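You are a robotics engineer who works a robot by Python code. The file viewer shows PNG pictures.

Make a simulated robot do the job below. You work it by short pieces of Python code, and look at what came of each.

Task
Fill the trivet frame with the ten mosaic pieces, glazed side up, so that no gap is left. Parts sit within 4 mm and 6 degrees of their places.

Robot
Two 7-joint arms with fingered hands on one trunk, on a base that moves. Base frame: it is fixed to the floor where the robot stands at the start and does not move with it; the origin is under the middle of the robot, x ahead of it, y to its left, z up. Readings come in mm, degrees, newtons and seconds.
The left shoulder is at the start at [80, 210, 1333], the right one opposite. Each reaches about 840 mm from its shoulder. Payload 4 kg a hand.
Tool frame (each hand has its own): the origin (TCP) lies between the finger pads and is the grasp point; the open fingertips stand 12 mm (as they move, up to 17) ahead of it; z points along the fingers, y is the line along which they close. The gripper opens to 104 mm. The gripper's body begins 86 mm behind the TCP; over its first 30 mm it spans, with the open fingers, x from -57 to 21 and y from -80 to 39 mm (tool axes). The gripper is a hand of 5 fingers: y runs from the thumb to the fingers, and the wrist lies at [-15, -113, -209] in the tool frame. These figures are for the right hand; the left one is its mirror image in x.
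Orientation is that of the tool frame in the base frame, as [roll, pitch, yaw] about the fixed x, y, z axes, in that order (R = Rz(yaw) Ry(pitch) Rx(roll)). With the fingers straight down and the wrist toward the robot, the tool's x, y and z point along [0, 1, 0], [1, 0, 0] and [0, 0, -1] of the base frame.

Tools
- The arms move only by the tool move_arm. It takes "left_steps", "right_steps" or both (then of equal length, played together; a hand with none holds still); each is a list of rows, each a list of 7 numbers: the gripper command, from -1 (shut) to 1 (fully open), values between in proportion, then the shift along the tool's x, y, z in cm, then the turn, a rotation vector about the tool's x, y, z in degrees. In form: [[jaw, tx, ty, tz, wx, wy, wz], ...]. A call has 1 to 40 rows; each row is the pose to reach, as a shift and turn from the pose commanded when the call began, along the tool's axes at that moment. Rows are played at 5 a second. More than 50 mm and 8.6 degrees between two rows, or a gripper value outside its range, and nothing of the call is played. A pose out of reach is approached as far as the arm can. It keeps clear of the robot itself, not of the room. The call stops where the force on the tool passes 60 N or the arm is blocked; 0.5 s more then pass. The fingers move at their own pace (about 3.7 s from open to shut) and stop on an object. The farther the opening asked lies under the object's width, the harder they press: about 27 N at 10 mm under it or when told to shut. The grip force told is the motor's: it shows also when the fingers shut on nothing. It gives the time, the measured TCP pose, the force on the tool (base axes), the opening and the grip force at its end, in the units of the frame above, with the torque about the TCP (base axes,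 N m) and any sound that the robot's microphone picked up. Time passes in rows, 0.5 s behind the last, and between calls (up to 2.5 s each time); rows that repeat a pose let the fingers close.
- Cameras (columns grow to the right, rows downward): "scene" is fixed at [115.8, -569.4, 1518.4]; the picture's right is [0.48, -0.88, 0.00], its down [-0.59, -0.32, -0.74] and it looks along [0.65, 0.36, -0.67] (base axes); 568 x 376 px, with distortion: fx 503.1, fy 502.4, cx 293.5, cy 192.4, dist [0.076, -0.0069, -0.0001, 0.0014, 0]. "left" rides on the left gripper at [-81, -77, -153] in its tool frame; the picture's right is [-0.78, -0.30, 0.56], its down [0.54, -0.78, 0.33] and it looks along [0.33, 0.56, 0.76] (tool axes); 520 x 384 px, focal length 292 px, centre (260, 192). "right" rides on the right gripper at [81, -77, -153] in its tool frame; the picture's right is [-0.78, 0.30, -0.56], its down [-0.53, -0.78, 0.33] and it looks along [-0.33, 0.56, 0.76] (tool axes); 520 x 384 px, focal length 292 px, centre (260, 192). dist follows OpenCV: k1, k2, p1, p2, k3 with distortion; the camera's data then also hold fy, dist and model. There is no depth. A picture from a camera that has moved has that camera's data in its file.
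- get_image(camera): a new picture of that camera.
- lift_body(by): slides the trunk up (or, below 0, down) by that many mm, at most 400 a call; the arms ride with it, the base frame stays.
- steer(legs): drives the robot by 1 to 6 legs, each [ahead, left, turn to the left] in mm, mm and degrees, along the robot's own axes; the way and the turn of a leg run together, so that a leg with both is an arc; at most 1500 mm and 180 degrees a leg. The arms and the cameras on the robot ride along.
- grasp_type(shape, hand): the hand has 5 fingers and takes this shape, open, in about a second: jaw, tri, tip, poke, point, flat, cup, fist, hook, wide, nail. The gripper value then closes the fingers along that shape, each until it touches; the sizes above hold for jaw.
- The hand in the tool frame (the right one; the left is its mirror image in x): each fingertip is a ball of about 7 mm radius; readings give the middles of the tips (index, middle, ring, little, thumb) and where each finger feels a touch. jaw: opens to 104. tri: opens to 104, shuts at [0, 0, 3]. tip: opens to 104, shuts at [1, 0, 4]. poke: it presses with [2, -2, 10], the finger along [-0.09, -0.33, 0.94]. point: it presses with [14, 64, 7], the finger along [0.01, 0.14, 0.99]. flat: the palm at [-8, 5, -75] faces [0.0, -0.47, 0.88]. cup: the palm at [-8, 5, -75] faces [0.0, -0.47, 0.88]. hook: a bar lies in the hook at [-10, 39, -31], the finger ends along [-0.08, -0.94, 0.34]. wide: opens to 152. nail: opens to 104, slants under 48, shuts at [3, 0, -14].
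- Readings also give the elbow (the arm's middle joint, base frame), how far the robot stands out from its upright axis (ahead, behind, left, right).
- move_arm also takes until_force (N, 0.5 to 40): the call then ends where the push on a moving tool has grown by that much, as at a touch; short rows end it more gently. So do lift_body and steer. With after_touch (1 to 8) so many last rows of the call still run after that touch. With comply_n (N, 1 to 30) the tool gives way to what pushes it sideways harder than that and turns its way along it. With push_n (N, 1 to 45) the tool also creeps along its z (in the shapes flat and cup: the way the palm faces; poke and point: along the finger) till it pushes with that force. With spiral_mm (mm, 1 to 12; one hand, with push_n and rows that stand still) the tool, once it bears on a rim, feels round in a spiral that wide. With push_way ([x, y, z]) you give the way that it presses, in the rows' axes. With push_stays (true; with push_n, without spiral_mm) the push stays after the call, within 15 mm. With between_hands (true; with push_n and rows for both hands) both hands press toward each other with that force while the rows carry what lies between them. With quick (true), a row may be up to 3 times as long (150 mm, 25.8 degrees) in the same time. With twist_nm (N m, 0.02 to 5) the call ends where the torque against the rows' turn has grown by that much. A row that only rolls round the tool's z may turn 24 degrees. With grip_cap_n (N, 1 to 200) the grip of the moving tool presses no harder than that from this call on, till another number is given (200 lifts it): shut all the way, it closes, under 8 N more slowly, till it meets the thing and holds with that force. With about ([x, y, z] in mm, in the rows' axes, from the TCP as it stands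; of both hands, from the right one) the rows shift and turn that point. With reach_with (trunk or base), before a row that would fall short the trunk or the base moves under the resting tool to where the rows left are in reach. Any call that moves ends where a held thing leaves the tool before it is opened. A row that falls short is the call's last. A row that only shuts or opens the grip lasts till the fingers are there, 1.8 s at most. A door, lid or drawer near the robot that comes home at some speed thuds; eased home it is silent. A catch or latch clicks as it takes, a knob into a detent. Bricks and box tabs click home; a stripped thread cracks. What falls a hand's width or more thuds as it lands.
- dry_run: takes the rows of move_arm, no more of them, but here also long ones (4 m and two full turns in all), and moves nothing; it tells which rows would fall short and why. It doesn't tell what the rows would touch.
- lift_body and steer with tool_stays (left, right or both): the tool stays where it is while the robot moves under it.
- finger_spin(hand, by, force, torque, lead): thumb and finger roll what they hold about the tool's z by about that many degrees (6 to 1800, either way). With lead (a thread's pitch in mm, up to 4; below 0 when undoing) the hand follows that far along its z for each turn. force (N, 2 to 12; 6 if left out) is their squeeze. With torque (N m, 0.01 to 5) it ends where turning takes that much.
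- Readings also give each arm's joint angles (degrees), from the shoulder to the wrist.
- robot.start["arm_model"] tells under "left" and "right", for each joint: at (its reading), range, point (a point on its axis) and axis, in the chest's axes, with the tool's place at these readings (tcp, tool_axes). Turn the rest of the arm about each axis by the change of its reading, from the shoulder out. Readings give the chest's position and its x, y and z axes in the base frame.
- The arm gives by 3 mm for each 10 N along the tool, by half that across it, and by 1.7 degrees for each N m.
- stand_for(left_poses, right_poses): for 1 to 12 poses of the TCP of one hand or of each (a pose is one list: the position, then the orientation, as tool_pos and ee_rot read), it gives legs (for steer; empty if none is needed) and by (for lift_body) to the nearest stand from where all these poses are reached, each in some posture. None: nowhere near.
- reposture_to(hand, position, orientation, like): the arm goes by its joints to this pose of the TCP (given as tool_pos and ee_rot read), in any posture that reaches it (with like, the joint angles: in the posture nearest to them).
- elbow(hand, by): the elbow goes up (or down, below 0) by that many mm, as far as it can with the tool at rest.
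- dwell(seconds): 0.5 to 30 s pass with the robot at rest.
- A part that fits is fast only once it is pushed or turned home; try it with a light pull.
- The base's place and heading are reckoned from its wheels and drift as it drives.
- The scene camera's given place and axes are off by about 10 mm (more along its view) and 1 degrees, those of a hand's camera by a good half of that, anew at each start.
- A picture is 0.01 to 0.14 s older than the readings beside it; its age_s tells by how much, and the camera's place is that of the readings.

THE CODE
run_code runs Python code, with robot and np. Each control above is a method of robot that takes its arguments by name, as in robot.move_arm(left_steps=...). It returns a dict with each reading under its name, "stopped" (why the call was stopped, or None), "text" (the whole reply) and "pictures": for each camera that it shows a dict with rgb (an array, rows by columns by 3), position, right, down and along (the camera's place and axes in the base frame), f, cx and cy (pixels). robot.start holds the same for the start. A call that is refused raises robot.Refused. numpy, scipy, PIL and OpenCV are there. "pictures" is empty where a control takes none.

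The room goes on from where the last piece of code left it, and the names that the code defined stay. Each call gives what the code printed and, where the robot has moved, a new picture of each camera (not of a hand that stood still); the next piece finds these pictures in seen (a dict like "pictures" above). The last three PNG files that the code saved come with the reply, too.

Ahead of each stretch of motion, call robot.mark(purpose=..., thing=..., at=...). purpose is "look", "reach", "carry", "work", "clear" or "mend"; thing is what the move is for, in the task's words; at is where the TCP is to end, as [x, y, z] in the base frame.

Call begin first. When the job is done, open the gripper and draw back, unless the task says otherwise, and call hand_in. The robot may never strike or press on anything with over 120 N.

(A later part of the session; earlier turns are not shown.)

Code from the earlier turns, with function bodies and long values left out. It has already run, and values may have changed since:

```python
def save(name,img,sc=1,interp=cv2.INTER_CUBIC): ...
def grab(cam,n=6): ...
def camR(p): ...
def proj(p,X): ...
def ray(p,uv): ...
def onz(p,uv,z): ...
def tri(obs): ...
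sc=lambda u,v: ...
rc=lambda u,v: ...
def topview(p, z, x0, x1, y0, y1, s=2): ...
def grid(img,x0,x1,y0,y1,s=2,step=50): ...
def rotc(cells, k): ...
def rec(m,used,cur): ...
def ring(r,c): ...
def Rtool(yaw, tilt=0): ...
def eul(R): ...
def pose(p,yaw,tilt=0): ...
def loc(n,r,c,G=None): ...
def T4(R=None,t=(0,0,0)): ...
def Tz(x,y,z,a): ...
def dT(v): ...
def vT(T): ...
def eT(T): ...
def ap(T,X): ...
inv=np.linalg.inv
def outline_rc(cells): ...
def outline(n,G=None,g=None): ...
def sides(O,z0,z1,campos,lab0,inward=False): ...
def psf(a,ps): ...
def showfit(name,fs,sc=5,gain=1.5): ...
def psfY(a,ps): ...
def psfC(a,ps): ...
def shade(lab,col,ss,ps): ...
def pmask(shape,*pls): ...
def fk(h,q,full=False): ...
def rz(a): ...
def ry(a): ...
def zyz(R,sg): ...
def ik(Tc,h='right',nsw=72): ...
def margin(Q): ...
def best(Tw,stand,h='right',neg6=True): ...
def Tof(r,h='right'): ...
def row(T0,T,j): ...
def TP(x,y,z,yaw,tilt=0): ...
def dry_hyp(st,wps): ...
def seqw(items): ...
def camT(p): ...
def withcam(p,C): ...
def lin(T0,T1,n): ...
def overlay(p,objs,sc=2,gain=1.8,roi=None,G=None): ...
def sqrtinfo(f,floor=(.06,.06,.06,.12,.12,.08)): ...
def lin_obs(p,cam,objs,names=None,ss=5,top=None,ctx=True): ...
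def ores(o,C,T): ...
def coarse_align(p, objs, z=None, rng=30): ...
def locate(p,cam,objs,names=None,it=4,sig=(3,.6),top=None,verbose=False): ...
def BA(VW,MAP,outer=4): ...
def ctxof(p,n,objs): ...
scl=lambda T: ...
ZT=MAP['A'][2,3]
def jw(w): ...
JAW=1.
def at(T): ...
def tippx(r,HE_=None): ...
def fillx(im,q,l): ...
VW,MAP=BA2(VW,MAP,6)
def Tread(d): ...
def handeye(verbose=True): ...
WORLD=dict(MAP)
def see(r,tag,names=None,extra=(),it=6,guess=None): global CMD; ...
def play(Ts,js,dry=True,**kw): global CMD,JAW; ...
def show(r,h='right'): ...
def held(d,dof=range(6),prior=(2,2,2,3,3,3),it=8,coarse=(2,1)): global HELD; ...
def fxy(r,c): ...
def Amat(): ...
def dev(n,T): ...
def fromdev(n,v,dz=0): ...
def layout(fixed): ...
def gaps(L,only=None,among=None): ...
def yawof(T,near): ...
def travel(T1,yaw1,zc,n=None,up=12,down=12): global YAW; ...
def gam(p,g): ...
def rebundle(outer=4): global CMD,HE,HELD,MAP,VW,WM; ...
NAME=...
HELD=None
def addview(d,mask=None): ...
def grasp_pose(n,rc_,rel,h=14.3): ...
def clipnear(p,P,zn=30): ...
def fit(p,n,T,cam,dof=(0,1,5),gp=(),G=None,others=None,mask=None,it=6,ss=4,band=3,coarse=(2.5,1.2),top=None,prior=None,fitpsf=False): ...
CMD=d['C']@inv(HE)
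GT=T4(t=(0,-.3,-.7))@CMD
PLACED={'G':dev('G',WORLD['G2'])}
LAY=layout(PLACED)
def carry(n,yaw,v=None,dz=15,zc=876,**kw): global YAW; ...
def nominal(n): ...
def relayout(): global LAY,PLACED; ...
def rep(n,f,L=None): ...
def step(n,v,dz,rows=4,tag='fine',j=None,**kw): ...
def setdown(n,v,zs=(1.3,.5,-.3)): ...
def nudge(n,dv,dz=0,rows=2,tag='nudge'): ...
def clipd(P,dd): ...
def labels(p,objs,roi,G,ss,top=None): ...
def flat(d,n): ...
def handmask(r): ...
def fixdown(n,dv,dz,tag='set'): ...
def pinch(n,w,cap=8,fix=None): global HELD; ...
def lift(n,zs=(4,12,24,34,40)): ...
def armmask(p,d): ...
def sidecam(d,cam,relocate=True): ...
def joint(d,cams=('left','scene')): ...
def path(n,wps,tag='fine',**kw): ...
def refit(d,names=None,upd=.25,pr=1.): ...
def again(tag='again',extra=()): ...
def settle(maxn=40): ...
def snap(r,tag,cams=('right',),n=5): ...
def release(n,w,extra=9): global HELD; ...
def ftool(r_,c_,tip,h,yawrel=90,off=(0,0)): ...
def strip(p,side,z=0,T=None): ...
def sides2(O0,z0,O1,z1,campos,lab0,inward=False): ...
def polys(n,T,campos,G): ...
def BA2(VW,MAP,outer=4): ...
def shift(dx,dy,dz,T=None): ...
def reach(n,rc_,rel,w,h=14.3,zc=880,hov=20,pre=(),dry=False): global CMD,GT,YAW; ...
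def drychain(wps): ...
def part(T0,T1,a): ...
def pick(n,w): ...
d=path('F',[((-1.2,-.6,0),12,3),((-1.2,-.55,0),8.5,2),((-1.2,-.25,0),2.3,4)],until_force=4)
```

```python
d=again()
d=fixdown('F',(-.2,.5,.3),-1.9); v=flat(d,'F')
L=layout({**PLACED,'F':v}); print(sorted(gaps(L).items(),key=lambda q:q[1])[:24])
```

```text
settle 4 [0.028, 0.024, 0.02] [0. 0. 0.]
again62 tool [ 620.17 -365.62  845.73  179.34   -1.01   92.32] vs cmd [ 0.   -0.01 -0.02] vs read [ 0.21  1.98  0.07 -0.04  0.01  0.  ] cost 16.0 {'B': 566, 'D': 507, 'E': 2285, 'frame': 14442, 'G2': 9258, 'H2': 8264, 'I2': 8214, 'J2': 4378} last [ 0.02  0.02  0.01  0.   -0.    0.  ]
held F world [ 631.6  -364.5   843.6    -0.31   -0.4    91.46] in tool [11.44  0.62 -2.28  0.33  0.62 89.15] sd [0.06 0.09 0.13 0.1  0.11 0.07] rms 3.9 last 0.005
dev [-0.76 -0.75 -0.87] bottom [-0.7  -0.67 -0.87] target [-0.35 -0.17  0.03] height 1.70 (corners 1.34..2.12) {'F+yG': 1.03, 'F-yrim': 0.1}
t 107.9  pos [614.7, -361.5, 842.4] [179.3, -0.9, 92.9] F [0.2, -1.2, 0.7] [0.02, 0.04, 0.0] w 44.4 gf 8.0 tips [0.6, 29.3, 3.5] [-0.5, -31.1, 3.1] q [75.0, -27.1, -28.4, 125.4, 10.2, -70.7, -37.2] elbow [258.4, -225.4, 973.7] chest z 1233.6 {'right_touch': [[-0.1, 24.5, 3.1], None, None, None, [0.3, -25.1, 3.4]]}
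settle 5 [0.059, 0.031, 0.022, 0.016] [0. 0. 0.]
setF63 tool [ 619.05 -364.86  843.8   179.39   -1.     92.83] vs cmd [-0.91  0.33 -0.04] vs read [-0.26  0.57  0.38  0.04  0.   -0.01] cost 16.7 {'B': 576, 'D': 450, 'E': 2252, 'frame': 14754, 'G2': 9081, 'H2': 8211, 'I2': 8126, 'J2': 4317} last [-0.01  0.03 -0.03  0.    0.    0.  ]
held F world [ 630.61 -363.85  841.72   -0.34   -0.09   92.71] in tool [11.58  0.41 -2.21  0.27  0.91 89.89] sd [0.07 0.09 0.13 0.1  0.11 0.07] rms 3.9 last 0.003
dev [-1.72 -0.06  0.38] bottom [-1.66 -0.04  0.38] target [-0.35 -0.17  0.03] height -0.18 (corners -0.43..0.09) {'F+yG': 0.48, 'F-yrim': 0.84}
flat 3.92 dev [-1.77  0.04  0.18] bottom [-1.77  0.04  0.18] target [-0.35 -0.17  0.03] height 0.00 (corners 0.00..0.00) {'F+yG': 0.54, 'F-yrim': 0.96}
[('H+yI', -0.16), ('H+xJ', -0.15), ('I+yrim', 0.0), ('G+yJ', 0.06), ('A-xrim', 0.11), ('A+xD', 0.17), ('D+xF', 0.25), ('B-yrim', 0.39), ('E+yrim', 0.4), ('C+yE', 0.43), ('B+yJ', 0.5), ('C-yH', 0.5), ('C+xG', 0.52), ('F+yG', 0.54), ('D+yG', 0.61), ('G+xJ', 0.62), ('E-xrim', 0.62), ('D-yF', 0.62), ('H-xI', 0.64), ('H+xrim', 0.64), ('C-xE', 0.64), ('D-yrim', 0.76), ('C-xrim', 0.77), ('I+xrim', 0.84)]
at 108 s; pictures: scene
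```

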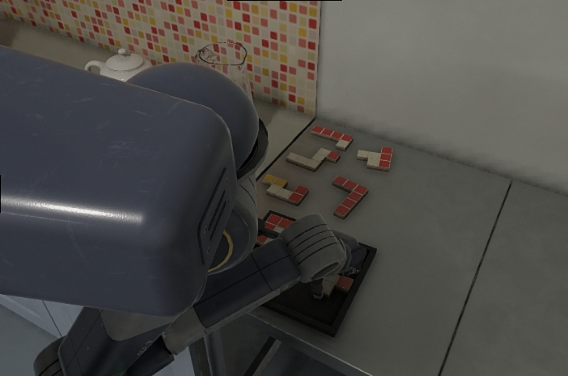

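```python
d=release('F',49,extra=8)
g,y=grasp_pose('B',(1.5,1.17),90); pl=fromdev('B',LAY['B'])[:2,3]
t=drychain([(*CMD[:2,3],876,92),(*g[:2,3],876,y),(*g[:3,3],y),(*g[:2,3],876,y),(*pl,876,92),(*pl,850,92)]); print(t)
if 'every' in t:
    d=reach('B',(1.5,1.17),90,60,h=14.8,zc=874); d=pick('B',49)
```

```text
t 109.4  pos [614.5, -361.6, 842.2] [179.4, -0.9, 92.9] F [0.0, 0.2, 0.7] [0.01, 0.01, -0.04] w 56.1 gf 0.0 tips [0.2, 34.6, 4.0] [-0.2, -36.2, 3.3] q [75.0, -27.1, -28.4, 125.4, 10.2, -70.7, -37.2] elbow [258.4, -225.4, 973.7] chest z 1233.5 {'left_mean force': [-0.06, 0.15, 0.13], 'right_mean force': [-0.03, 0.2, 0.22]}
settle 5 [0.02, 0.029, 0.031, 0.052] [0. 0. 0.]
relF64 tool [ 618.83 -364.95  843.63  179.42   -0.98   92.83] vs cmd [-0.22 -0.08 -0.16] vs read [-0.23  0.6   0.32  0.01 -0.01 -0.  ] cost 15.6 {'B': 565, 'D': 434, 'E': 2260, 'frame': 14752, 'G2': 9099, 'H2': 8207, 'I2': 8134, 'J2': 4262} last [-0.03  0.04 -0.05 -0.01  0.   -0.01]
held F world [ 630.69 -363.92  841.57   -0.29   -0.07   92.73] in tool [11.87  0.41 -2.19  0.29  0.9  89.91] sd [0.07 0.08 0.12 0.1  0.11 0.07] rms 3.6 last 0.004
dev [-1.65 -0.13  0.4 ] bottom [-1.6  -0.11  0.4 ] target [-0.35 -0.17  0.03] height -0.33 (corners -0.54..-0.10) {'F+yG': 0.55, 'F-yrim': 0.76}
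flat 3.61 dev [-1.83  0.04  0.21] bottom [-1.83  0.04  0.21] target [-0.35 -0.17  0.03] height 0.00 (corners 0.00..0.00) {'F+yG': 0.52, 'F-yrim': 0.95}
every row is in reach
t 114.2  pos [978.6, -307.4, 855.5] [-179.9, 0.2, 104.9] F [0.1, -0.4, -0.5] [-0.03, -0.02, 0.0] w 59.2 gf 0.0 tips [0.0, 37.0, 4.0] [-0.4, -38.5, 2.9] q [33.7, 55.8, -41.4, 41.5, 35.8, -52.4, -4.7] elbow [577.4, -422.6, 1051.6] chest z 1233.5 {}
settle 4 [0.016, 0.022, 0.023] [0. 0. 0.]
preB tool [ 980.03 -311.1   856.54 -179.85    0.16  104.87] vs cmd [-2.57 -1.94 -0.16] vs read [ 0.64 -1.79 -0.09  0.03 -0.09  0.01] cost 5.5 {'A': 6321, 'B': 5957, 'C': 8358, 'E': 4075} last [-0.    0.01 -0.01  0.    0.   -0.  ]
target [ 982.6  -309.15  836.7   180.      0.    105.26]
settle 4 [0.009, 0.01, 0.011] [0. 0. 0.]
again66 tool [ 980.03 -311.09  856.56 -179.85    0.16  104.86] vs cmd [-0.01  0.    0.02] vs read [ 0.64 -1.79 -0.11  0.03 -0.09  0.02] cost 4.7 {'A': 6318, 'B': 5957, 'C': 8357, 'E': 4075} last [-0.   -0.02 -0.01 -0.01  0.   -0.  ]
t 115.7  pos [980.9, -304.6, 835.7] [-179.9, 0.1, 105.5] F [-0.6, -0.2, 0.3] [-0.04, 0.01, -0.03] w 59.2 gf 0.1 tips [0.0, 37.0, 4.0] [-0.4, -38.5, 2.9] q [31.9, 55.7, -40.9, 37.1, 36.8, -48.9, -6.8] elbow [577.8, -416.2, 1053.6] chest z 1233.5 {}
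settle 4 [0.01, 0.01, 0.012] [0. 0. 0.]
lowB tool [ 982.68 -307.56  837.51  179.85    0.35  105.38] vs cmd [0.08 1.59 0.81] vs read [ 0.52 -1.34 -0.6  -0.33 -0.34  0.04] cost 10.0 {'A': 7184, 'B': 5831, 'C': 9862, 'E': 3430} last [ 0.15 -0.1   0.02 -0.03 -0.05  0.  ]
err [-1.51 -0.5   0.82  0.15  0.35  0.12]
at 116 s; pictures: scene, right, a.png
```

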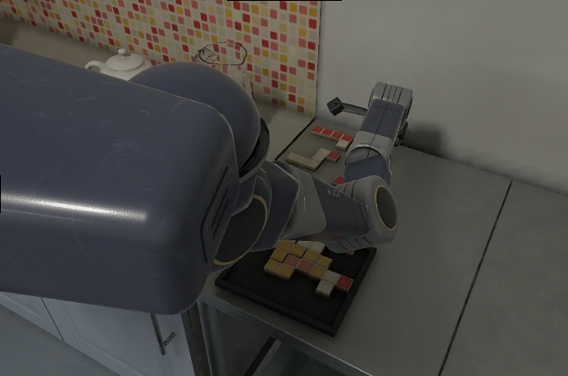

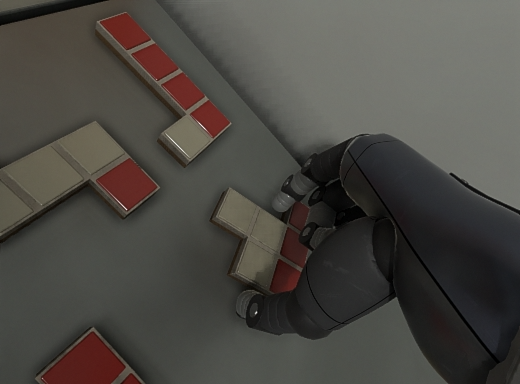

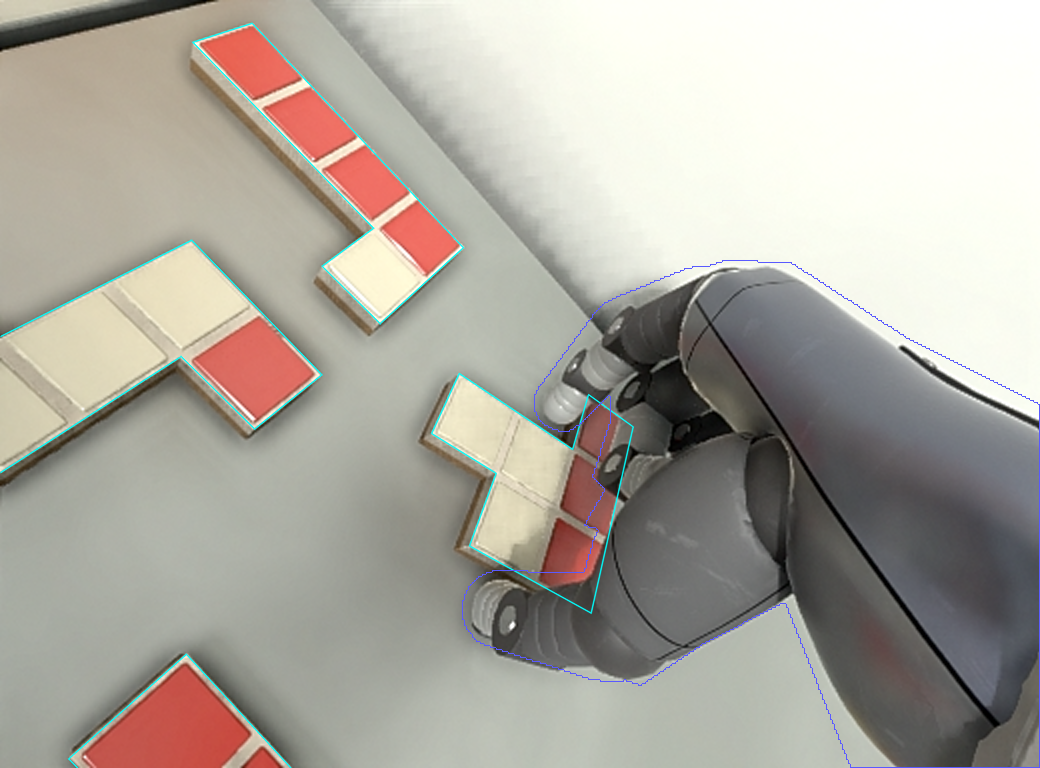

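```python
d=again()
d=pinch('B',49,cap=8,fix=part(CMD,GT,.7))
if d['r']['right_grip_force']>4 and d['r']['right_width']>43:
    robot.mark(purpose='carry',thing=NAME['B'],at=at(fromdev('B',LAY['B'])@inv(HELD[1])))
    d=carry('B',92,np.array([-1.1,-1.3,0]),dz=16,zc=872); refit(d,upd=None); Tj=joint(d)
```

```text
settle 4 [0.014, 0.012, 0.014] [0. 0. 0.]
again68 tool [ 982.69 -307.57  837.53  179.99    0.26  105.38] vs cmd [ 0.01 -0.01  0.02] vs read [ 0.51 -1.33 -0.61 -0.19 -0.25  0.04] cost 5.9 {'A': 7194, 'B': 5833, 'C': 9847, 'E': 3423} last [ 0.   -0.02 -0.   -0.01 -0.   -0.  ]
t 117.4  pos [978.7, -306.5, 836.2] [-179.9, 0.1, 105.5] F [0.0, 0.8, 1.9] [-0.02, 0.05, 0.0] w 42.7 gf 8.3 tips [-0.4, 28.3, 3.2] [0.2, -30.0, 3.2] q [32.0, 55.8, -40.8, 36.9, 36.9, -48.9, -7.1] elbow [577.3, -417.6, 1052.1] chest z 1233.5 {'right_touch': [[-0.2, 24.5, 4.0], None, None, None, [-0.3, -25.5, 4.8]]}
settle 4 [0.01, 0.01, 0.01] [0. 0. 0.]
gripB tool [ 982.87 -309.02  837.32 -179.88    0.12  105.37] vs cmd [ 0.24 -0.35  0.37] vs read [ 0.04 -0.33 -0.44 -0.04 -0.16  0.02] cost 5.4 {'A': 7246, 'C': 9718, 'E': 3620} last [-0.02 -0.02 -0.02 -0.    0.01 -0.01]
held B world [ 990.64 -311.39  832.64    0.03   -0.54   15.12] in tool [ 6.88 -4.33 -4.68  0.15 -0.66 -0.25] sd [0.07 0.05 0.11 0.1  0.13 0.07] rms 4.3 last 0.007
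moved [-0.3  -0.28 -0.13  0.03 -0.54 -0.14]
at 117 s; pictures: scene, right
```

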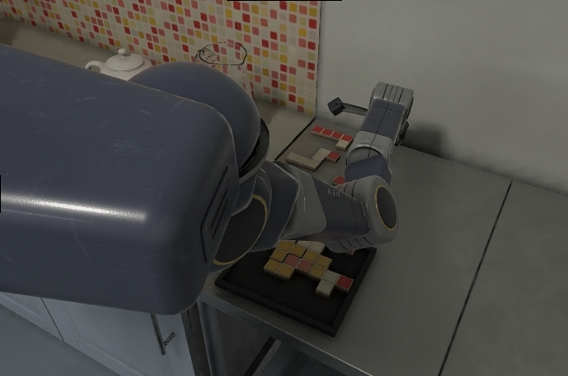

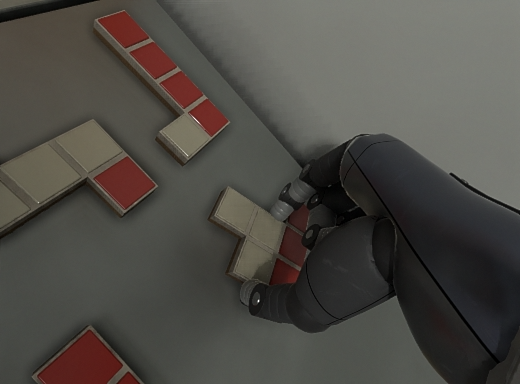

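```python
d=lift('B',(3,8,12))
```

```text
t 118.6 STOP stopped in row 3 (right hand): the held thing left the tool; the commanded pose is now the measured one pos [981.5, -305.9, 846.0] [179.8, -0.1, 105.5] F [-0.3, 0.3, 0.7] [-0.02, 0.0, 0.0] w 34.2 gf 0.0 tips [-0.2, 25.6, 4.3] [0.4, -26.9, 3.5] q [33.4, 56.2, -43.0, 39.2, 38.0, -50.1, -5.7] elbow [576.8, -416.7, 1054.7] chest z 1233.4 {}
settle 4 [0.012, 0.009, 0.011] [0. 0. 0.]
liftB tool [ 982.8  -308.81  847.82  179.93   -0.04  105.41] vs cmd [-0.07  0.21 -1.5 ] vs read [ 0.92 -1.51 -0.49  0.13 -0.05 -0.03] cost 6.0 {'A': 6687, 'C': 8926, 'E': 3533} last [-0.11  0.09 -0.12  0.    0.03  0.02]
held B world [ 992.01 -305.75  839.64    1.39    0.62   12.48] in tool [ 9.69  0.49 -8.19  1.34  0.69 -2.93] sd [0.42 0.42 0.71 0.54 0.5  0.3 ] rms 7.8 last 0.426
at 119 s; pictures: scene, right
```

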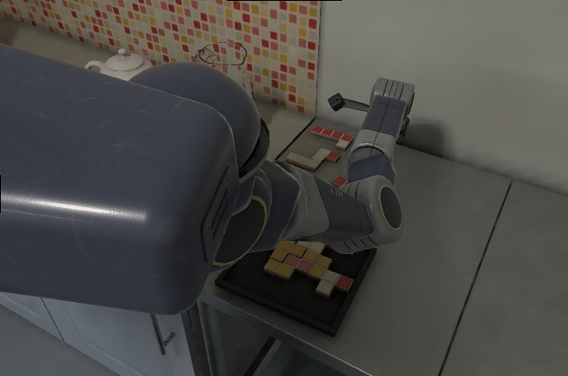

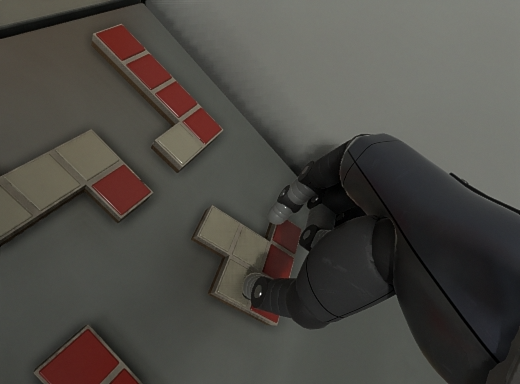

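```python
HELD=None
f=fit(d['q'],'B',MAP['B'],'right',mask=d['right']['mask'],coarse=(3,2,1),it=8); print(eT(f['T'])-eT(MAP['B']),f['rms']); WORLD['B']=f['T']; showfit('b.png',[f],3,2)
assert f['rms']<6
GT,y=grasp_pose('B',(1.5,1.17),90,13.7); GT=GT@T4(t=(0,.8,0))
robot.mark(purpose='mend',thing=NAME['B'],at=at(GT))
r=play([T4(t=(0,0,12))@GT],[jw(60)]); r=play(lin(CMD,GT,4),JAW) if r['right_width']>56 else r
d=see(r,'lowB2',it=10,guess=CMD); print('err',vT(inv(CMD)@GT),CMD[2,3]-ZT)
```

```text
[-13.16  -1.96   0.     0.     0.    -0.61] 4.29172945022583
t 119.5  pos [967.5, -309.0, 845.9] [179.7, -0.1, 104.6] F [-0.2, -0.5, 0.6] [0.0, 0.01, -0.01] w 59.0 gf 0.0 tips [-0.3, 36.7, 3.6] [0.4, -36.4, 3.3] q [35.7, 53.5, -43.6, 44.8, 35.5, -52.1, -2.9] elbow [565.0, -426.2, 1045.2] chest z 1233.4 {}
t 120.6  pos [967.0, -306.9, 833.0] [179.8, -0.1, 104.6] F [0.2, 0.5, 0.0] [-0.03, -0.01, -0.03] w 59.1 gf 0.2 tips [-0.3, 36.7, 3.6] [0.4, -36.4, 3.3] q [35.2, 53.0, -43.5, 43.3, 35.6, -50.4, -3.5] elbow [566.1, -424.7, 1045.1] chest z 1233.4 {}
settle 4 [0.01, 0.021, 0.015] [0. 0. 0.]
lowB2 tool [ 969.52 -311.06  836.73  179.97    0.02  104.55] vs cmd [ 0.06 -0.03  1.13] vs read [ 0.21 -1.54 -1.62  0.08 -0.17 -0.01] cost 7.0 {'A': 6660, 'C': 10526, 'E': 5893, 'B': 5824} last [-0.01  0.02 -0.01  0.01  0.01  0.01]
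err [ 0.05 -0.05  1.13  0.03  0.02 -0.1 ] 3.9605048403503815
at 121 s; pictures: scene, right, b.png
```

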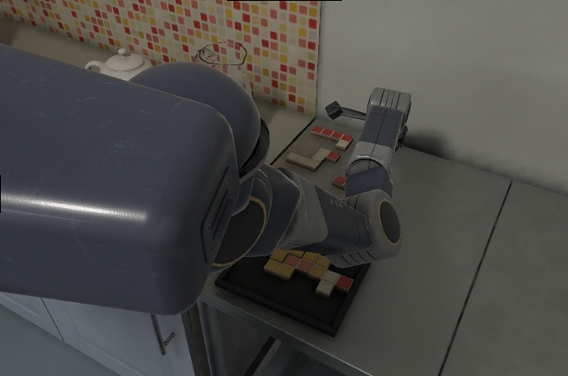

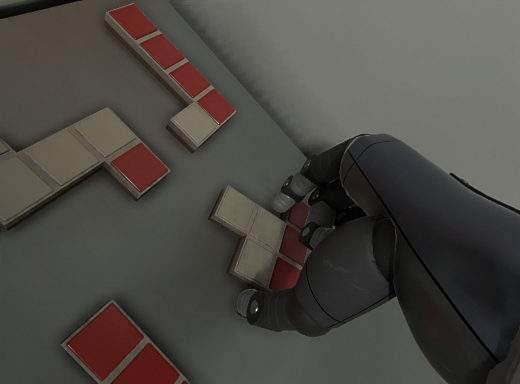

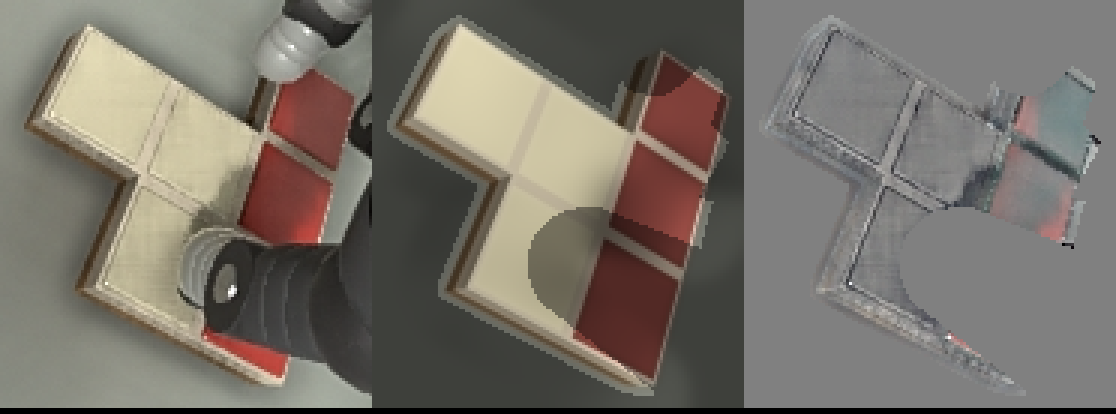

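```python
d=again()
d=pinch('B',49,cap=8,fix=T4(t=(0,0,ZT+2.8-CMD[2,3]))@CMD); print(CMD[2,3]-ZT)
```

```text
settle 4 [0.01, 0.017, 0.01] [0. 0. 0.]
again72 tool [ 969.52 -311.07  836.73  179.97    0.02  104.54] vs cmd [ 0.   -0.01  0.  ] vs read [ 0.2  -1.54 -1.63  0.08 -0.16 -0.  ] cost 6.4 {'A': 6662, 'C': 10519, 'E': 5893, 'B': 5824} last [ 0.01  0.01 -0.    0.   -0.    0.01]
t 122.0  pos [967.3, -307.9, 831.6] [179.8, -0.1, 104.6] F [-0.4, 0.5, -0.2] [0.01, 0.03, -0.01] w 42.4 gf 8.1 tips [-0.2, 28.0, 4.5] [-0.1, -32.1, 2.9] q [35.1, 52.9, -43.5, 43.1, 35.5, -50.1, -3.5] elbow [565.0, -422.5, 1042.0] chest z 1233.4 {'right_touch': [[0.2, 23.7, 4.7], None, None, None, [0.0, -26.0, 2.6]]}
settle 4 [0.01, 0.01, 0.012] [0. 0. 0.]
gripB tool [ 969.31 -310.72  834.36  179.96   -0.1   104.52] vs cmd [-0.21  0.35 -1.21] vs read [ 0.71 -1.65 -1.83  0.06 -0.06  0.03] cost 4.3 {'A': 6735, 'C': 10760, 'E': 5941} last [-0.   -0.    0.01 -0.   -0.   -0.  ]
held B world [ 976.67 -313.66  832.33    0.06   -0.03   14.5 ] in tool [ 6.39 -4.69 -2.03 -0.04  0.01 -0.02] sd [0.08 0.06 0.12 0.11 0.15 0.08] rms 4.6 last 0.005
moved [-1.11 -0.59 -0.44  0.06 -0.03 -0.15]
1.5909533354490577
at 122 s; pictures: scene, right
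```

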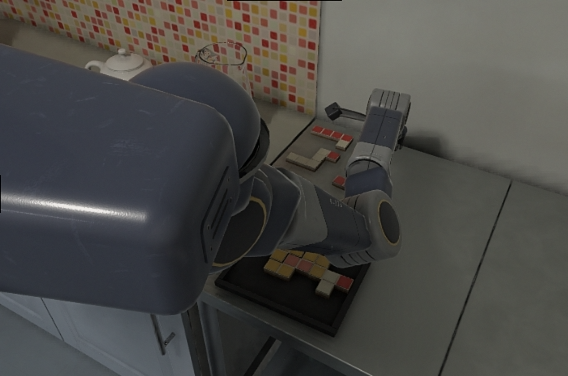

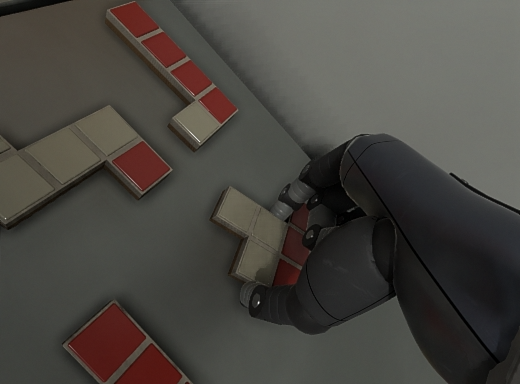

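```python
WORLD['B']=Tz(*eT(d['f']['T'])[:2],ZT,eT(d['f']['T'])[5]); HELD=None
r=play([CMD,T4(t=(0.6,0,1.0))@CMD,T4(t=(0.7,0,1.7))@CMD],jw(55)); d=see(r,'lowB3',it=10,guess=CMD,names=['A','C','E']); print(CMD[2,3]-ZT)
```

```text
t 123.5  pos [968.9, -307.2, 834.6] [179.7, -0.1, 104.6] F [-0.7, 0.8, 0.2] [-0.01, 0.0, -0.01] w 55.5 gf 0.0 tips [-0.1, 35.1, 4.7] [0.1, -35.8, 2.4] q [34.9, 53.2, -43.4, 42.7, 35.7, -50.1, -3.7] elbow [568.2, -424.6, 1043.6] chest z 1233.4 {}
settle 4 [0.013, 0.026, 0.014] [0. 0. 0.]
lowB3 tool [ 970.88 -310.91  836.17  180.     -0.1   104.54] vs cmd [ 0.87 -0.19  0.11] vs read [ 0.71 -1.35 -0.97  0.17 -0.08 -0.04] cost 4.8 {'A': 6764, 'C': 10464, 'E': 5696} last [ 0.01  0.03 -0.01  0.01  0.    0.01]
3.401523606791102
at 124 s; pictures: scene, right
```

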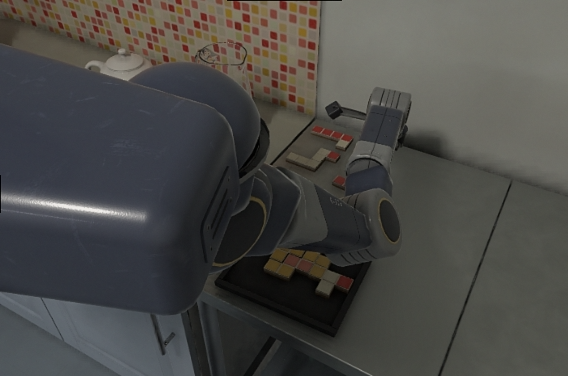

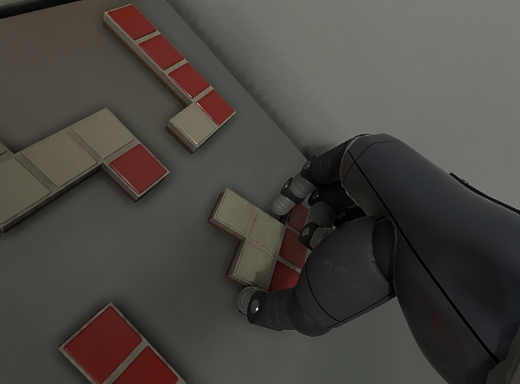

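```python
d=pinch('B',49,cap=8); print(CMD[2,3]-ZT)
if abs(d['r']['right_mean force'][2])<1.0: d=lift('B',(3,9,15))
```

```text
t 124.8  pos [968.8, -307.2, 834.2] [179.8, -0.1, 104.6] F [-0.5, 0.2, -0.2] [0.03, -0.01, 0.03] w 44.4 gf 8.1 tips [-0.5, 28.0, 4.1] [0.2, -31.1, 2.4] q [34.9, 53.2, -43.4, 42.7, 35.7, -50.1, -3.7] elbow [568.2, -424.6, 1043.6] chest z 1233.4 {'left_mean force': [-0.08, 0.07, 0.11], 'right_mean force': [-0.08, 0.14, 0.09], 'right_touch': [[-1.5, 24.0, 4.3], None, None, None, [0.2, -26.0, 2.4]]}
settle 4 [0.012, 0.01, 0.012] [0. 0. 0.]
gripB tool [ 970.73 -310.93  835.8   179.95   -0.05  104.53] vs cmd [-0.15 -0.02 -0.37] vs read [ 0.7  -1.35 -1.04  0.07 -0.14 -0.03] cost 4.7 {'A': 6746, 'C': 10505, 'E': 5728} last [ 0.    0.01  0.01  0.   -0.   -0.  ]
held B world [ 978.69 -313.43  832.59    0.72   -0.     13.69] in tool [ 7.08 -4.42 -3.22  0.67  0.04 -0.84] sd [0.08 0.06 0.12 0.11 0.14 0.08] rms 4.4 last 0.016
moved [ 2.02  0.23 -0.18  0.72 -0.   -0.82]
3.0355341470470876
t 125.9  pos [967.8, -306.4, 849.1] [179.8, -0.1, 104.6] F [0.6, -0.1, -0.5] [0.01, 0.04, -0.04] w 44.4 gf 7.7 tips [-0.5, 28.0, 4.1] [0.2, -31.1, 2.4] q [35.7, 53.6, -43.2, 45.3, 35.2, -52.8, -2.8] elbow [568.5, -426.5, 1041.7] chest z 1233.4 {'right_touch': [[-0.9, 24.1, 3.7], None, None, None, [-0.4, -25.9, 2.6]]}
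settle 4 [0.012, 0.015, 0.014] [0. 0. 0.]
liftB tool [ 969.97 -311.3   851.7   179.92   -0.07  104.51] vs cmd [-0.76 -0.37  0.9 ] vs read [-0.2  -1.79 -0.86  0.11 -0.11  0.04] cost 4.3 {'A': 6063, 'C': 9360, 'E': 5383} last [-0.03  0.04 -0.02  0.01  0.01  0.  ]
held B world [ 977.91 -313.79  848.41    2.14   -0.22   13.55] in tool [ 7.06 -4.41 -3.3   2.07 -0.14 -0.96] sd [0.08 0.07 0.13 0.13 0.16 0.09] rms 4.5 last 0.003
at 126 s; pictures: scene, right
```

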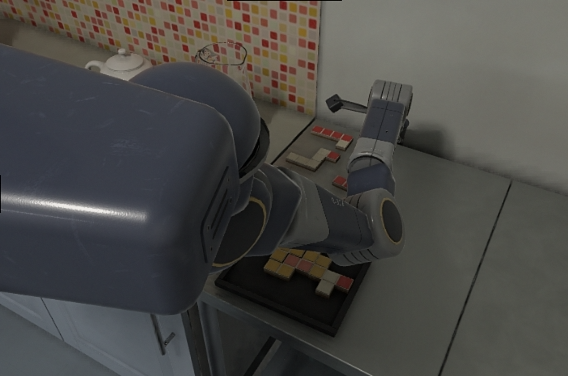

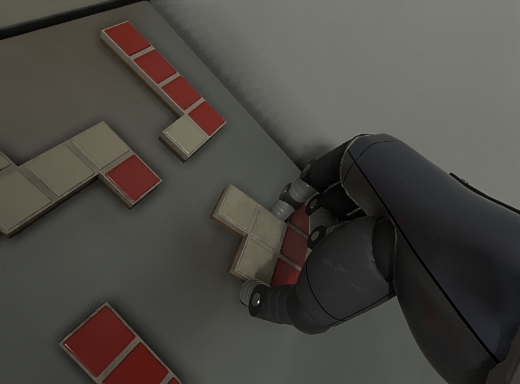

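```python
d=carry('B',92,np.array([-1.1,-1.2,0]),dz=16,zc=872); refit(d,upd=None); Tj=joint(d)
```

```text
t 130.3  pos [667.0, -368.2, 857.2] [-179.9, 2.0, 93.6] F [0.2, 0.7, -1.0] [0.0, 0.0, 0.01] w 43.6 gf 8.5 tips [-0.4, 27.9, 4.5] [0.8, -31.6, 3.4] q [81.0, -12.3, -45.4, 119.7, 3.9, -76.1, -24.1] elbow [299.7, -283.6, 942.1] chest z 1232.9 {'right_touch': [[0.0, 23.9, 4.3], None, None, None, [-0.7, -25.9, 3.8]]}
settle 4 [0.016, 0.015, 0.013] [0. 0. 0.]
overB tool [ 672.73 -371.71  858.77 -179.73    1.91   93.5 ] vs cmd [ 2.41  0.61 -2.29] vs read [-0.48  1.44 -0.51 -0.02 -0.02  0.03] cost 18.3 {'D': 2270, 'E': 3013, 'frame': 7768, 'G2': 14497, 'H2': 12631, 'I2': 11138, 'J2': 4611, 'F2': 8282} last [ 0.02 -0.01  0.01  0.   -0.   -0.  ]
held B world [ 679.8  -375.07  855.67    0.81    0.18    2.8 ] in tool [ 6.86 -3.68 -3.2   2.72 -0.07 -0.69] sd [0.07 0.05 0.11 0.1  0.11 0.07] rms 2.6 last 0.004
dev [1.13 0.07 0.47] bottom [1.1  0.22 0.47] target [-1.09 -0.43 -0.19] height 13.77 (corners 13.24..14.43) {'B+xrim': -0.38, 'B-yrim': 0.9, 'B+yJ': -0.54, 'B-xF': 3.49, 'B+xJ': -0.75, 'B+yG': 0.41, 'B+yF': 0.84}
  G2 [-0.41 -0.26  0.09] change [-0.06 -0.03 -0.08] sd [0.01 0.01 0.01] 14484
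  H2 [0.27 1.49 0.35] change [ 0.03  0.02 -0.03] sd [0.01 0.01 0.01] 12631
  I2 [0.12 0.61 0.48] change [ 0.03  0.03 -0.02] sd [0.01 0.01 0.02] 11137
  J2 [-0.39 -0.82  0.04] change [ 0.07 -0.02  0.02] sd [0.01 0.01 0.02] 4592
  F2 [-2.01  0.01  0.19] change [-0.17 -0.03 -0.02] sd [0.01 0.01 0.02] 8301
joint 3 5.0 dev [0.99 0.15 0.37] bottom [0.92 0.29 0.37] target [-1.09 -0.43 -0.19] height 14.01 (corners 13.38..14.65) {'B+xrim': -0.15, 'B-yrim': 1.04, 'B+yJ': -0.54, 'B-xF': 3.39, 'B+xJ': -0.57, 'B+yG': 0.37, 'B+yF': 0.76}
at 130 s; pictures: scene, right, a.png
```

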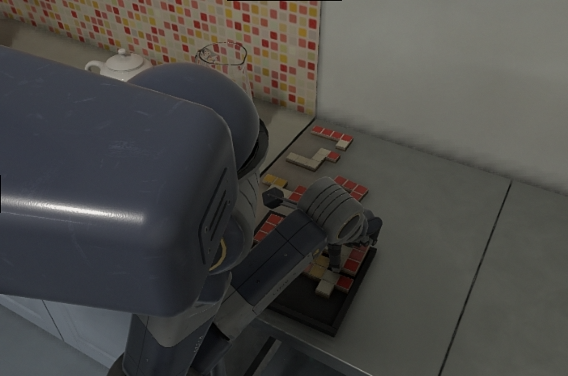

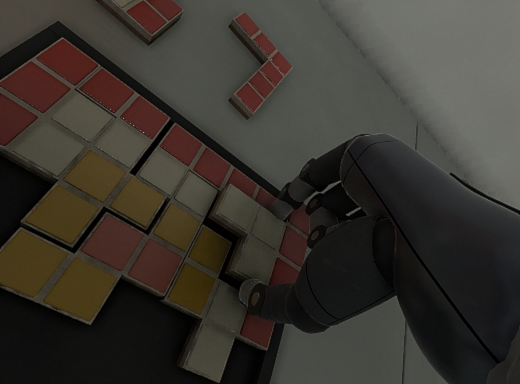

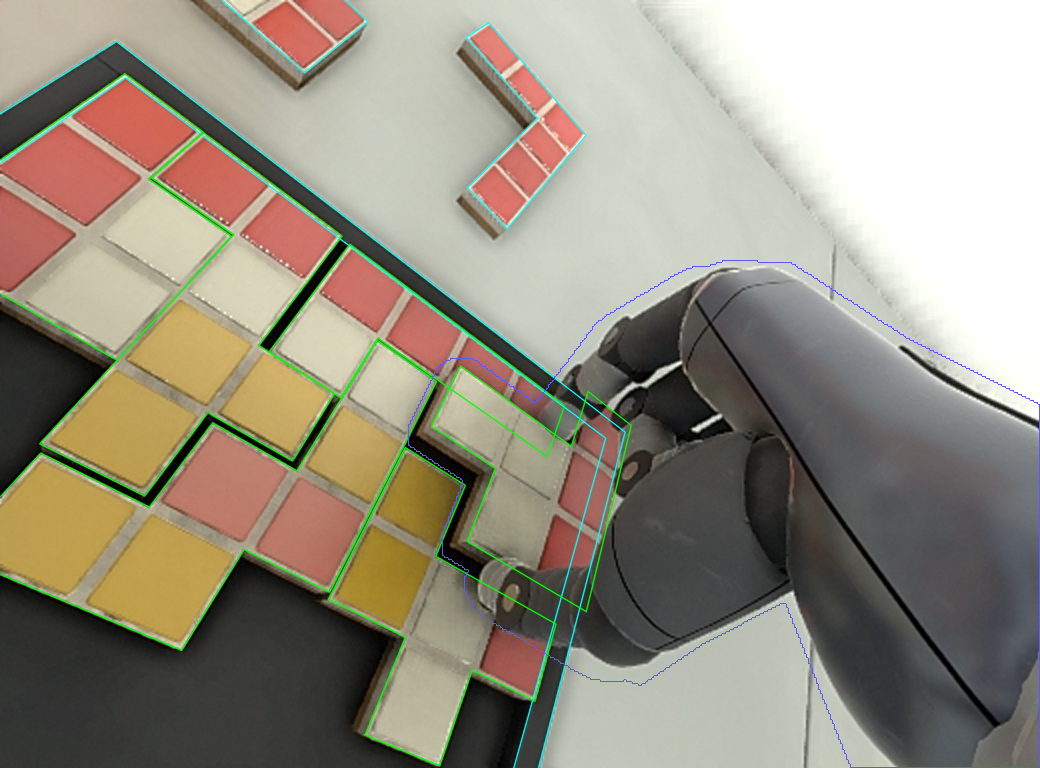

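```python
d=again(); refit(d,upd=0.)
d=path('B',[((-1.0,-1.0,0),12.8,3),((-1.0,-1.0,0),9.7,3)]); refit(d,upd=.25)
```

```text
settle 4 [0.017, 0.026, 0.026] [0. 0. 0.]
again78 tool [ 672.75 -371.71  858.77 -179.73    1.91   93.5 ] vs cmd [ 0.01 -0.   -0.01] vs read [-0.48  1.45 -0.51 -0.02 -0.01  0.02] cost 17.7 {'D': 2270, 'E': 3014, 'frame': 7766, 'G2': 14456, 'H2': 12632, 'I2': 11139, 'J2': 4580, 'F2': 8250} last [ 0.01 -0.01  0.01 -0.   -0.   -0.  ]
held B world [ 679.82 -375.07  855.65    0.82    0.18    2.81] in tool [ 6.87 -3.69 -3.21  2.73 -0.07 -0.68] sd [0.07 0.05 0.11 0.1  0.11 0.07] rms 2.6 last 0.005
dev [1.15 0.06 0.48] bottom [1.12 0.22 0.48] target [-1.09 -0.43 -0.19] height 13.75 (corners 13.21..14.42) {'B+xrim': -0.41, 'B-yrim': 0.89, 'B+yJ': -0.54, 'B-xF': 3.5, 'B+xJ': -0.78, 'B+yG': 0.41, 'B+yF': 0.85}
  G2 [-0.4  -0.26  0.1 ] change [-0.05 -0.03 -0.07] sd [0.01 0.01 0.01] 14447
   updated
  H2 [0.28 1.49 0.35] change [ 0.04  0.02 -0.03] sd [0.01 0.01 0.01] 12631
   updated
  I2 [0.12 0.61 0.48] change [ 0.03  0.03 -0.03] sd [0.01 0.01 0.02] 11136
   updated
  J2 [-0.38 -0.83  0.05] change [ 0.08 -0.03  0.02] sd [0.01 0.01 0.02] 4561
   updated
  F2 [-1.99  0.01  0.19] change [-0.16 -0.03 -0.02] sd [0.01 0.01 0.02] 8273
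   updated
t 131.6  pos [667.2, -371.4, 854.1] [179.9, 2.8, 93.1] F [-0.1, -0.7, -0.8] [-0.01, -0.01, -0.02] w 43.6 gf 7.8 tips [-0.4, 27.9, 4.5] [0.8, -31.6, 3.4] q [80.6, -13.8, -44.7, 119.8, 2.6, -74.6, -24.8] elbow [291.6, -278.9, 945.3] chest z 1232.9 {'right_touch': [[0.2, 24.5, 3.9], None, None, None, [-0.5, -26.3, 3.0]]}
settle 4 [0.035, 0.014, 0.025] [0. 0. 0.]
fineB79 tool [ 670.85 -373.04  855.96  180.      2.68   92.98] vs cmd [ 0.2  -0.29  1.31] vs read [ 0.39  0.82 -0.53  0.06  0.04  0.06] cost 20.4 {'D': 1747, 'E': 3037, 'frame': 7932, 'G2': 14924, 'H2': 13106, 'I2': 11441, 'J2': 4936, 'F2': 7965} last [ 0.02 -0.02  0.01 -0.   -0.01 -0.  ]
held B world [ 677.86 -376.46  853.02    0.08    0.08    2.27] in tool [ 6.82 -3.64 -3.11  2.77  0.12 -0.71] sd [0.07 0.05 0.11 0.1  0.11 0.07] rms 2.5 last 0.002
dev [-0.86 -1.24 -0.06] bottom [-0.87 -1.23 -0.06] target [-1.13 -0.45 -0.2 ] height 11.12 (corners 11.02..11.20) {'B+xrim': 1.84, 'B-yrim': -0.31, 'B+yJ': 1.22, 'B-xF': 1.77, 'B+xJ': 1.27, 'B+yG': 1.84, 'B+yF': 2.06}
  G2 [-0.4  -0.27  0.18] change [-0.   -0.01  0.08] sd [0.01 0.01 0.01] 14923
  H2 [0.25 1.45 0.38] change [-0.03 -0.04  0.03] sd [0.01 0.01 0.01] 13102
  I2 [0.13 0.58 0.48] change [ 0.01 -0.03  0.  ] sd [0.01 0.01 0.02] 11444
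  J2 [-0.44 -0.85  0.04] change [-0.05 -0.01 -0.01] sd [0.01 0.01 0.02] 4936
  F2 [-2.    0.01  0.15] change [-0.01  0.   -0.04] sd [0.01 0.01 0.02] 7969
at 132 s; pictures: scene
```

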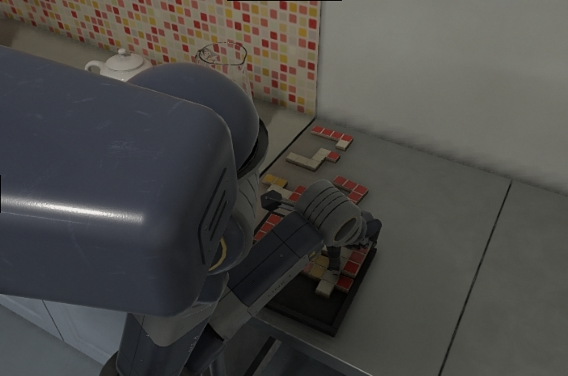

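```python
def ht(d,n): return (inv(fromdev(n,dev(n,d['f']['T'])))@d['f']['T'])[2,3]
d=again()
if ht(d,'B')>10: d=nudge('B',(-.1,.3,0),-(ht(d,'B')-9.5)*.7)
```

```text
settle 4 [0.013, 0.016, 0.019] [0. 0. 0.]
again80 tool [ 670.86 -373.04  855.96  180.      2.68   92.98] vs cmd [0. 0. 0.] vs read [ 0.39  0.82 -0.53  0.07  0.04  0.06] cost 20.0 {'D': 1746, 'E': 3038, 'frame': 7934, 'G2': 14922, 'H2': 13105, 'I2': 11443, 'J2': 4937, 'F2': 7970} last [ 0.01 -0.01  0.   -0.   -0.    0.  ]
held B world [ 677.87 -376.46  853.01    0.09    0.07    2.27] in tool [ 6.83 -3.64 -3.12  2.77  0.11 -0.7 ] sd [0.07 0.05 0.11 0.1  0.11 0.07] rms 2.5 last 0.01
dev [-0.85 -1.24 -0.05] bottom [-0.86 -1.23 -0.05] target [-1.13 -0.45 -0.2 ] height 11.11 (corners 11.01..11.19) {'B+xrim': 1.83, 'B-yrim': -0.31, 'B+yJ': 1.22, 'B-xF': 1.78, 'B+xJ': 1.26, 'B+yG': 1.84, 'B+yF': 2.06}
t 132.3  pos [666.8, -370.2, 853.1] [179.9, 2.8, 93.1] F [-0.5, 0.3, 0.0] [-0.01, 0.01, 0.01] w 43.6 gf 8.2 tips [-0.4, 27.9, 4.5] [0.8, -31.6, 3.4] q [80.6, -14.0, -44.6, 119.7, 2.6, -74.3, -25.0] elbow [296.5, -277.9, 946.5] chest z 1232.9 {'right_touch': [[-0.2, 24.3, 4.2], None, None, None, [1.4, -26.3, 3.3]]}
settle 4 [0.021, 0.014, 0.034] [0. 0. 0.]
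nudgeB81 tool [ 670.81 -372.9   854.87  179.99    2.73   92.96] vs cmd [ 0.06 -0.16  0.04] vs read [ 0.09  0.05  0.13  0.03 -0.06  0.02] cost 18.0 {'D': 1673, 'E': 3056, 'frame': 7980, 'G2': 15043, 'H2': 13224, 'I2': 11567, 'J2': 4997, 'F2': 7895} last [ 0.01  0.03  0.01  0.01  0.   -0.  ]
held B world [ 677.83 -376.34  851.9    -0.01    0.06    2.22] in tool [ 6.84 -3.65 -3.15  2.72  0.1  -0.74] sd [0.07 0.05 0.11 0.1  0.1  0.07] rms 2.7 last 0.005
dev [-0.88 -1.12 -0.11] bottom [-0.89 -1.12 -0.11] target [-1.13 -0.45 -0.2 ] height 10.00 (corners 9.96..10.04) {'B+xrim': 1.86, 'B-yrim': -0.24, 'B+yJ': 1.14, 'B-xF': 1.73, 'B+xJ': 1.25, 'B+yG': 1.73, 'B+yF': 1.93}
at 132 s; pictures: scene
```

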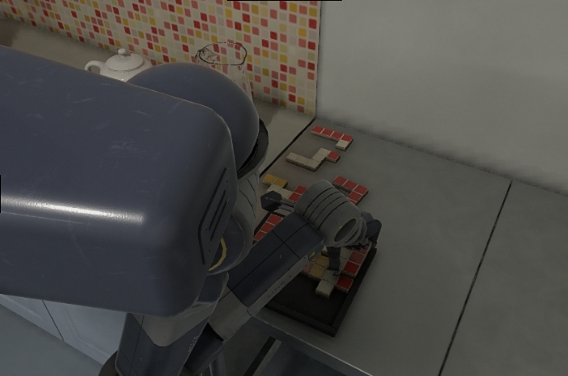

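```python
d=nudge('B',(0,.6,0),-.45)
g=gaps({**LAY,'B':d['v']},'B',PLACED)
if min(g.values())>-.05 and ht(d,'B')<10:
    d=release('B',49,extra=6); d['q']['mask']=d['right']['mask']; refit(d,upd=.2)
```

```text
t 132.8  pos [666.8, -370.2, 853.0] [179.9, 2.8, 93.1] F [0.7, 0.5, 0.0] [-0.01, 0.01, -0.03] w 44.4 gf 7.6 tips [-0.4, 27.9, 4.5] [0.6, -31.2, 3.2] q [80.6, -14.0, -44.5, 119.7, 2.6, -74.2, -25.0] elbow [296.5, -277.9, 946.5] chest z 1232.9 {'right_touch': [[0.4, 23.6, 4.8], None, None, None, [0.0, -25.7, 3.1]]}
settle 4 [0.021, 0.022, 0.023] [0. 0. 0.]
nudgeB82 tool [ 670.86 -372.92  854.82  179.95    2.74   92.96] vs cmd [ 0.08 -0.62  0.39] vs read [ 0.09  0.05  0.07  0.02 -0.06  0.01] cost 20.5 {'D': 1671, 'E': 3051, 'frame': 7969, 'G2': 15061, 'H2': 13241, 'I2': 11571, 'J2': 4997, 'F2': 7947} last [ 0.04  0.01  0.    0.   -0.01 -0.  ]
held B world [ 677.93 -376.47  851.9    -0.18    0.03    2.47] in tool [ 6.88 -3.76 -3.11  2.56  0.1  -0.49] sd [0.08 0.06 0.12 0.11 0.11 0.07] rms 2.7 last 0.006
dev [-0.79 -1.25  0.14] bottom [-0.8  -1.28  0.14] target [-1.13 -0.45 -0.2 ] height 10.00 (corners 9.85..10.11) {'B+xrim': 1.68, 'B-yrim': -0.41, 'B+yJ': 1.18, 'B-xF': 1.95, 'B+xJ': 1.27, 'B+yG': 1.91, 'B+yF': 2.23}
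at 133 s; pictures: scene
```

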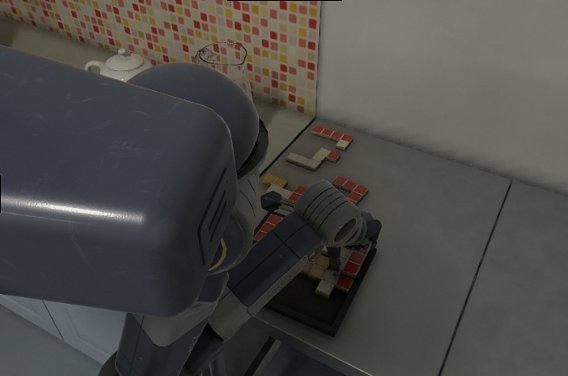

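```python
d=again(); refit(d,upd=.25)
if d['v'][1]<-.9: d=nudge('B',(0,.5,0),0); print(d['r'].get('right_mean force'))
```

```text
settle 4 [0.014, 0.028, 0.028] [0. 0. 0.]
again83 tool [ 670.86 -372.93  854.81  179.96    2.74   92.97] vs cmd [ 0.   -0.01 -0.01] vs read [ 0.09  0.05  0.07  0.02 -0.06  0.01] cost 20.0 {'D': 1671, 'E': 3051, 'frame': 7970, 'G2': 15062, 'H2': 13232, 'I2': 11568, 'J2': 5015, 'F2': 7953} last [ 0.03  0.    0.01  0.   -0.01  0.  ]
held B world [ 677.94 -376.47  851.9    -0.19    0.05    2.47] in tool [ 6.88 -3.76 -3.11  2.55  0.12 -0.5 ] sd [0.08 0.06 0.12 0.11 0.11 0.07] rms 2.7 last 0.006
dev [-0.79 -1.26  0.14] bottom [-0.79 -1.29  0.14] target [-1.13 -0.45 -0.2 ] height 10.00 (corners 9.83..10.12) {'B+xrim': 1.68, 'B-yrim': -0.41, 'B+yJ': 1.2, 'B-xF': 1.95, 'B+xJ': 1.27, 'B+yG': 1.92, 'B+yF': 2.24}
  G2 [-0.41 -0.24  0.15] change [-0.01  0.02  0.05] sd [0.01 0.01 0.01] 15065
  H2 [0.23 1.48 0.36] change [-0.04 -0.01  0.01] sd [0.01 0.01 0.01] 13241
  I2 [0.12 0.59 0.48] change [-0.   -0.02 -0.  ] sd [0.01 0.01 0.02] 11569
  J2 [-0.42 -0.81  0.05] change [-0.04  0.02 -0.  ] sd [0.01 0.01 0.02] 5018
  F2 [-2.02 -0.01  0.09] change [-0.03 -0.01 -0.1 ] sd [0.01 0.01 0.02] 7966
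t 133.7  pos [666.8, -369.0, 852.2] [179.9, 2.9, 92.9] F [0.3, -0.5, 0.7] [-0.01, -0.04, 0.01] w 44.4 gf 7.5 tips [-0.4, 27.9, 4.5] [0.6, -31.2, 3.2] q [80.4, -14.1, -44.7, 119.6, 2.3, -74.1, -24.7] elbow [294.2, -276.9, 947.1] chest z 1232.9 {'right_touch': [[-0.3, 24.8, 4.7], None, None, None, [-0.3, -26.1, 2.9]]}
settle 4 [0.024, 0.018, 0.028] [0. 0. 0.]
nudgeB84 tool [ 671.12 -371.87  854.65  179.94    2.73   92.94] vs cmd [ 0.28  0.56 -0.16] vs read [-0.31 -0.17 -0.36  0.05  0.06 -0.04] cost 17.8 {'D': 1756, 'E': 3035, 'frame': 7980, 'G2': 15056, 'H2': 13194, 'I2': 11658, 'J2': 4944, 'F2': 7895} last [-0.04 -0.03 -0.01 -0.01  0.01 -0.  ]
held B world [ 678.24 -375.61  851.75   -0.32    0.14    2.81] in tool [ 6.92 -3.96 -3.1   2.41  0.2  -0.12] sd [0.08 0.06 0.12 0.11 0.11 0.07] rms 2.9 last 0.01
dev [-0.44 -0.41  0.48] bottom [-0.47 -0.47  0.48] target [-1.13 -0.45 -0.2 ] height 9.85 (corners 9.56..10.09) {'B+xrim': 1.18, 'B-yrim': 0.21, 'B+yJ': 0.12, 'B-xF': 2.07, 'B+xJ': 0.92, 'B+yG': 0.99, 'B+yF': 1.49}
None
at 134 s; pictures: scene
```

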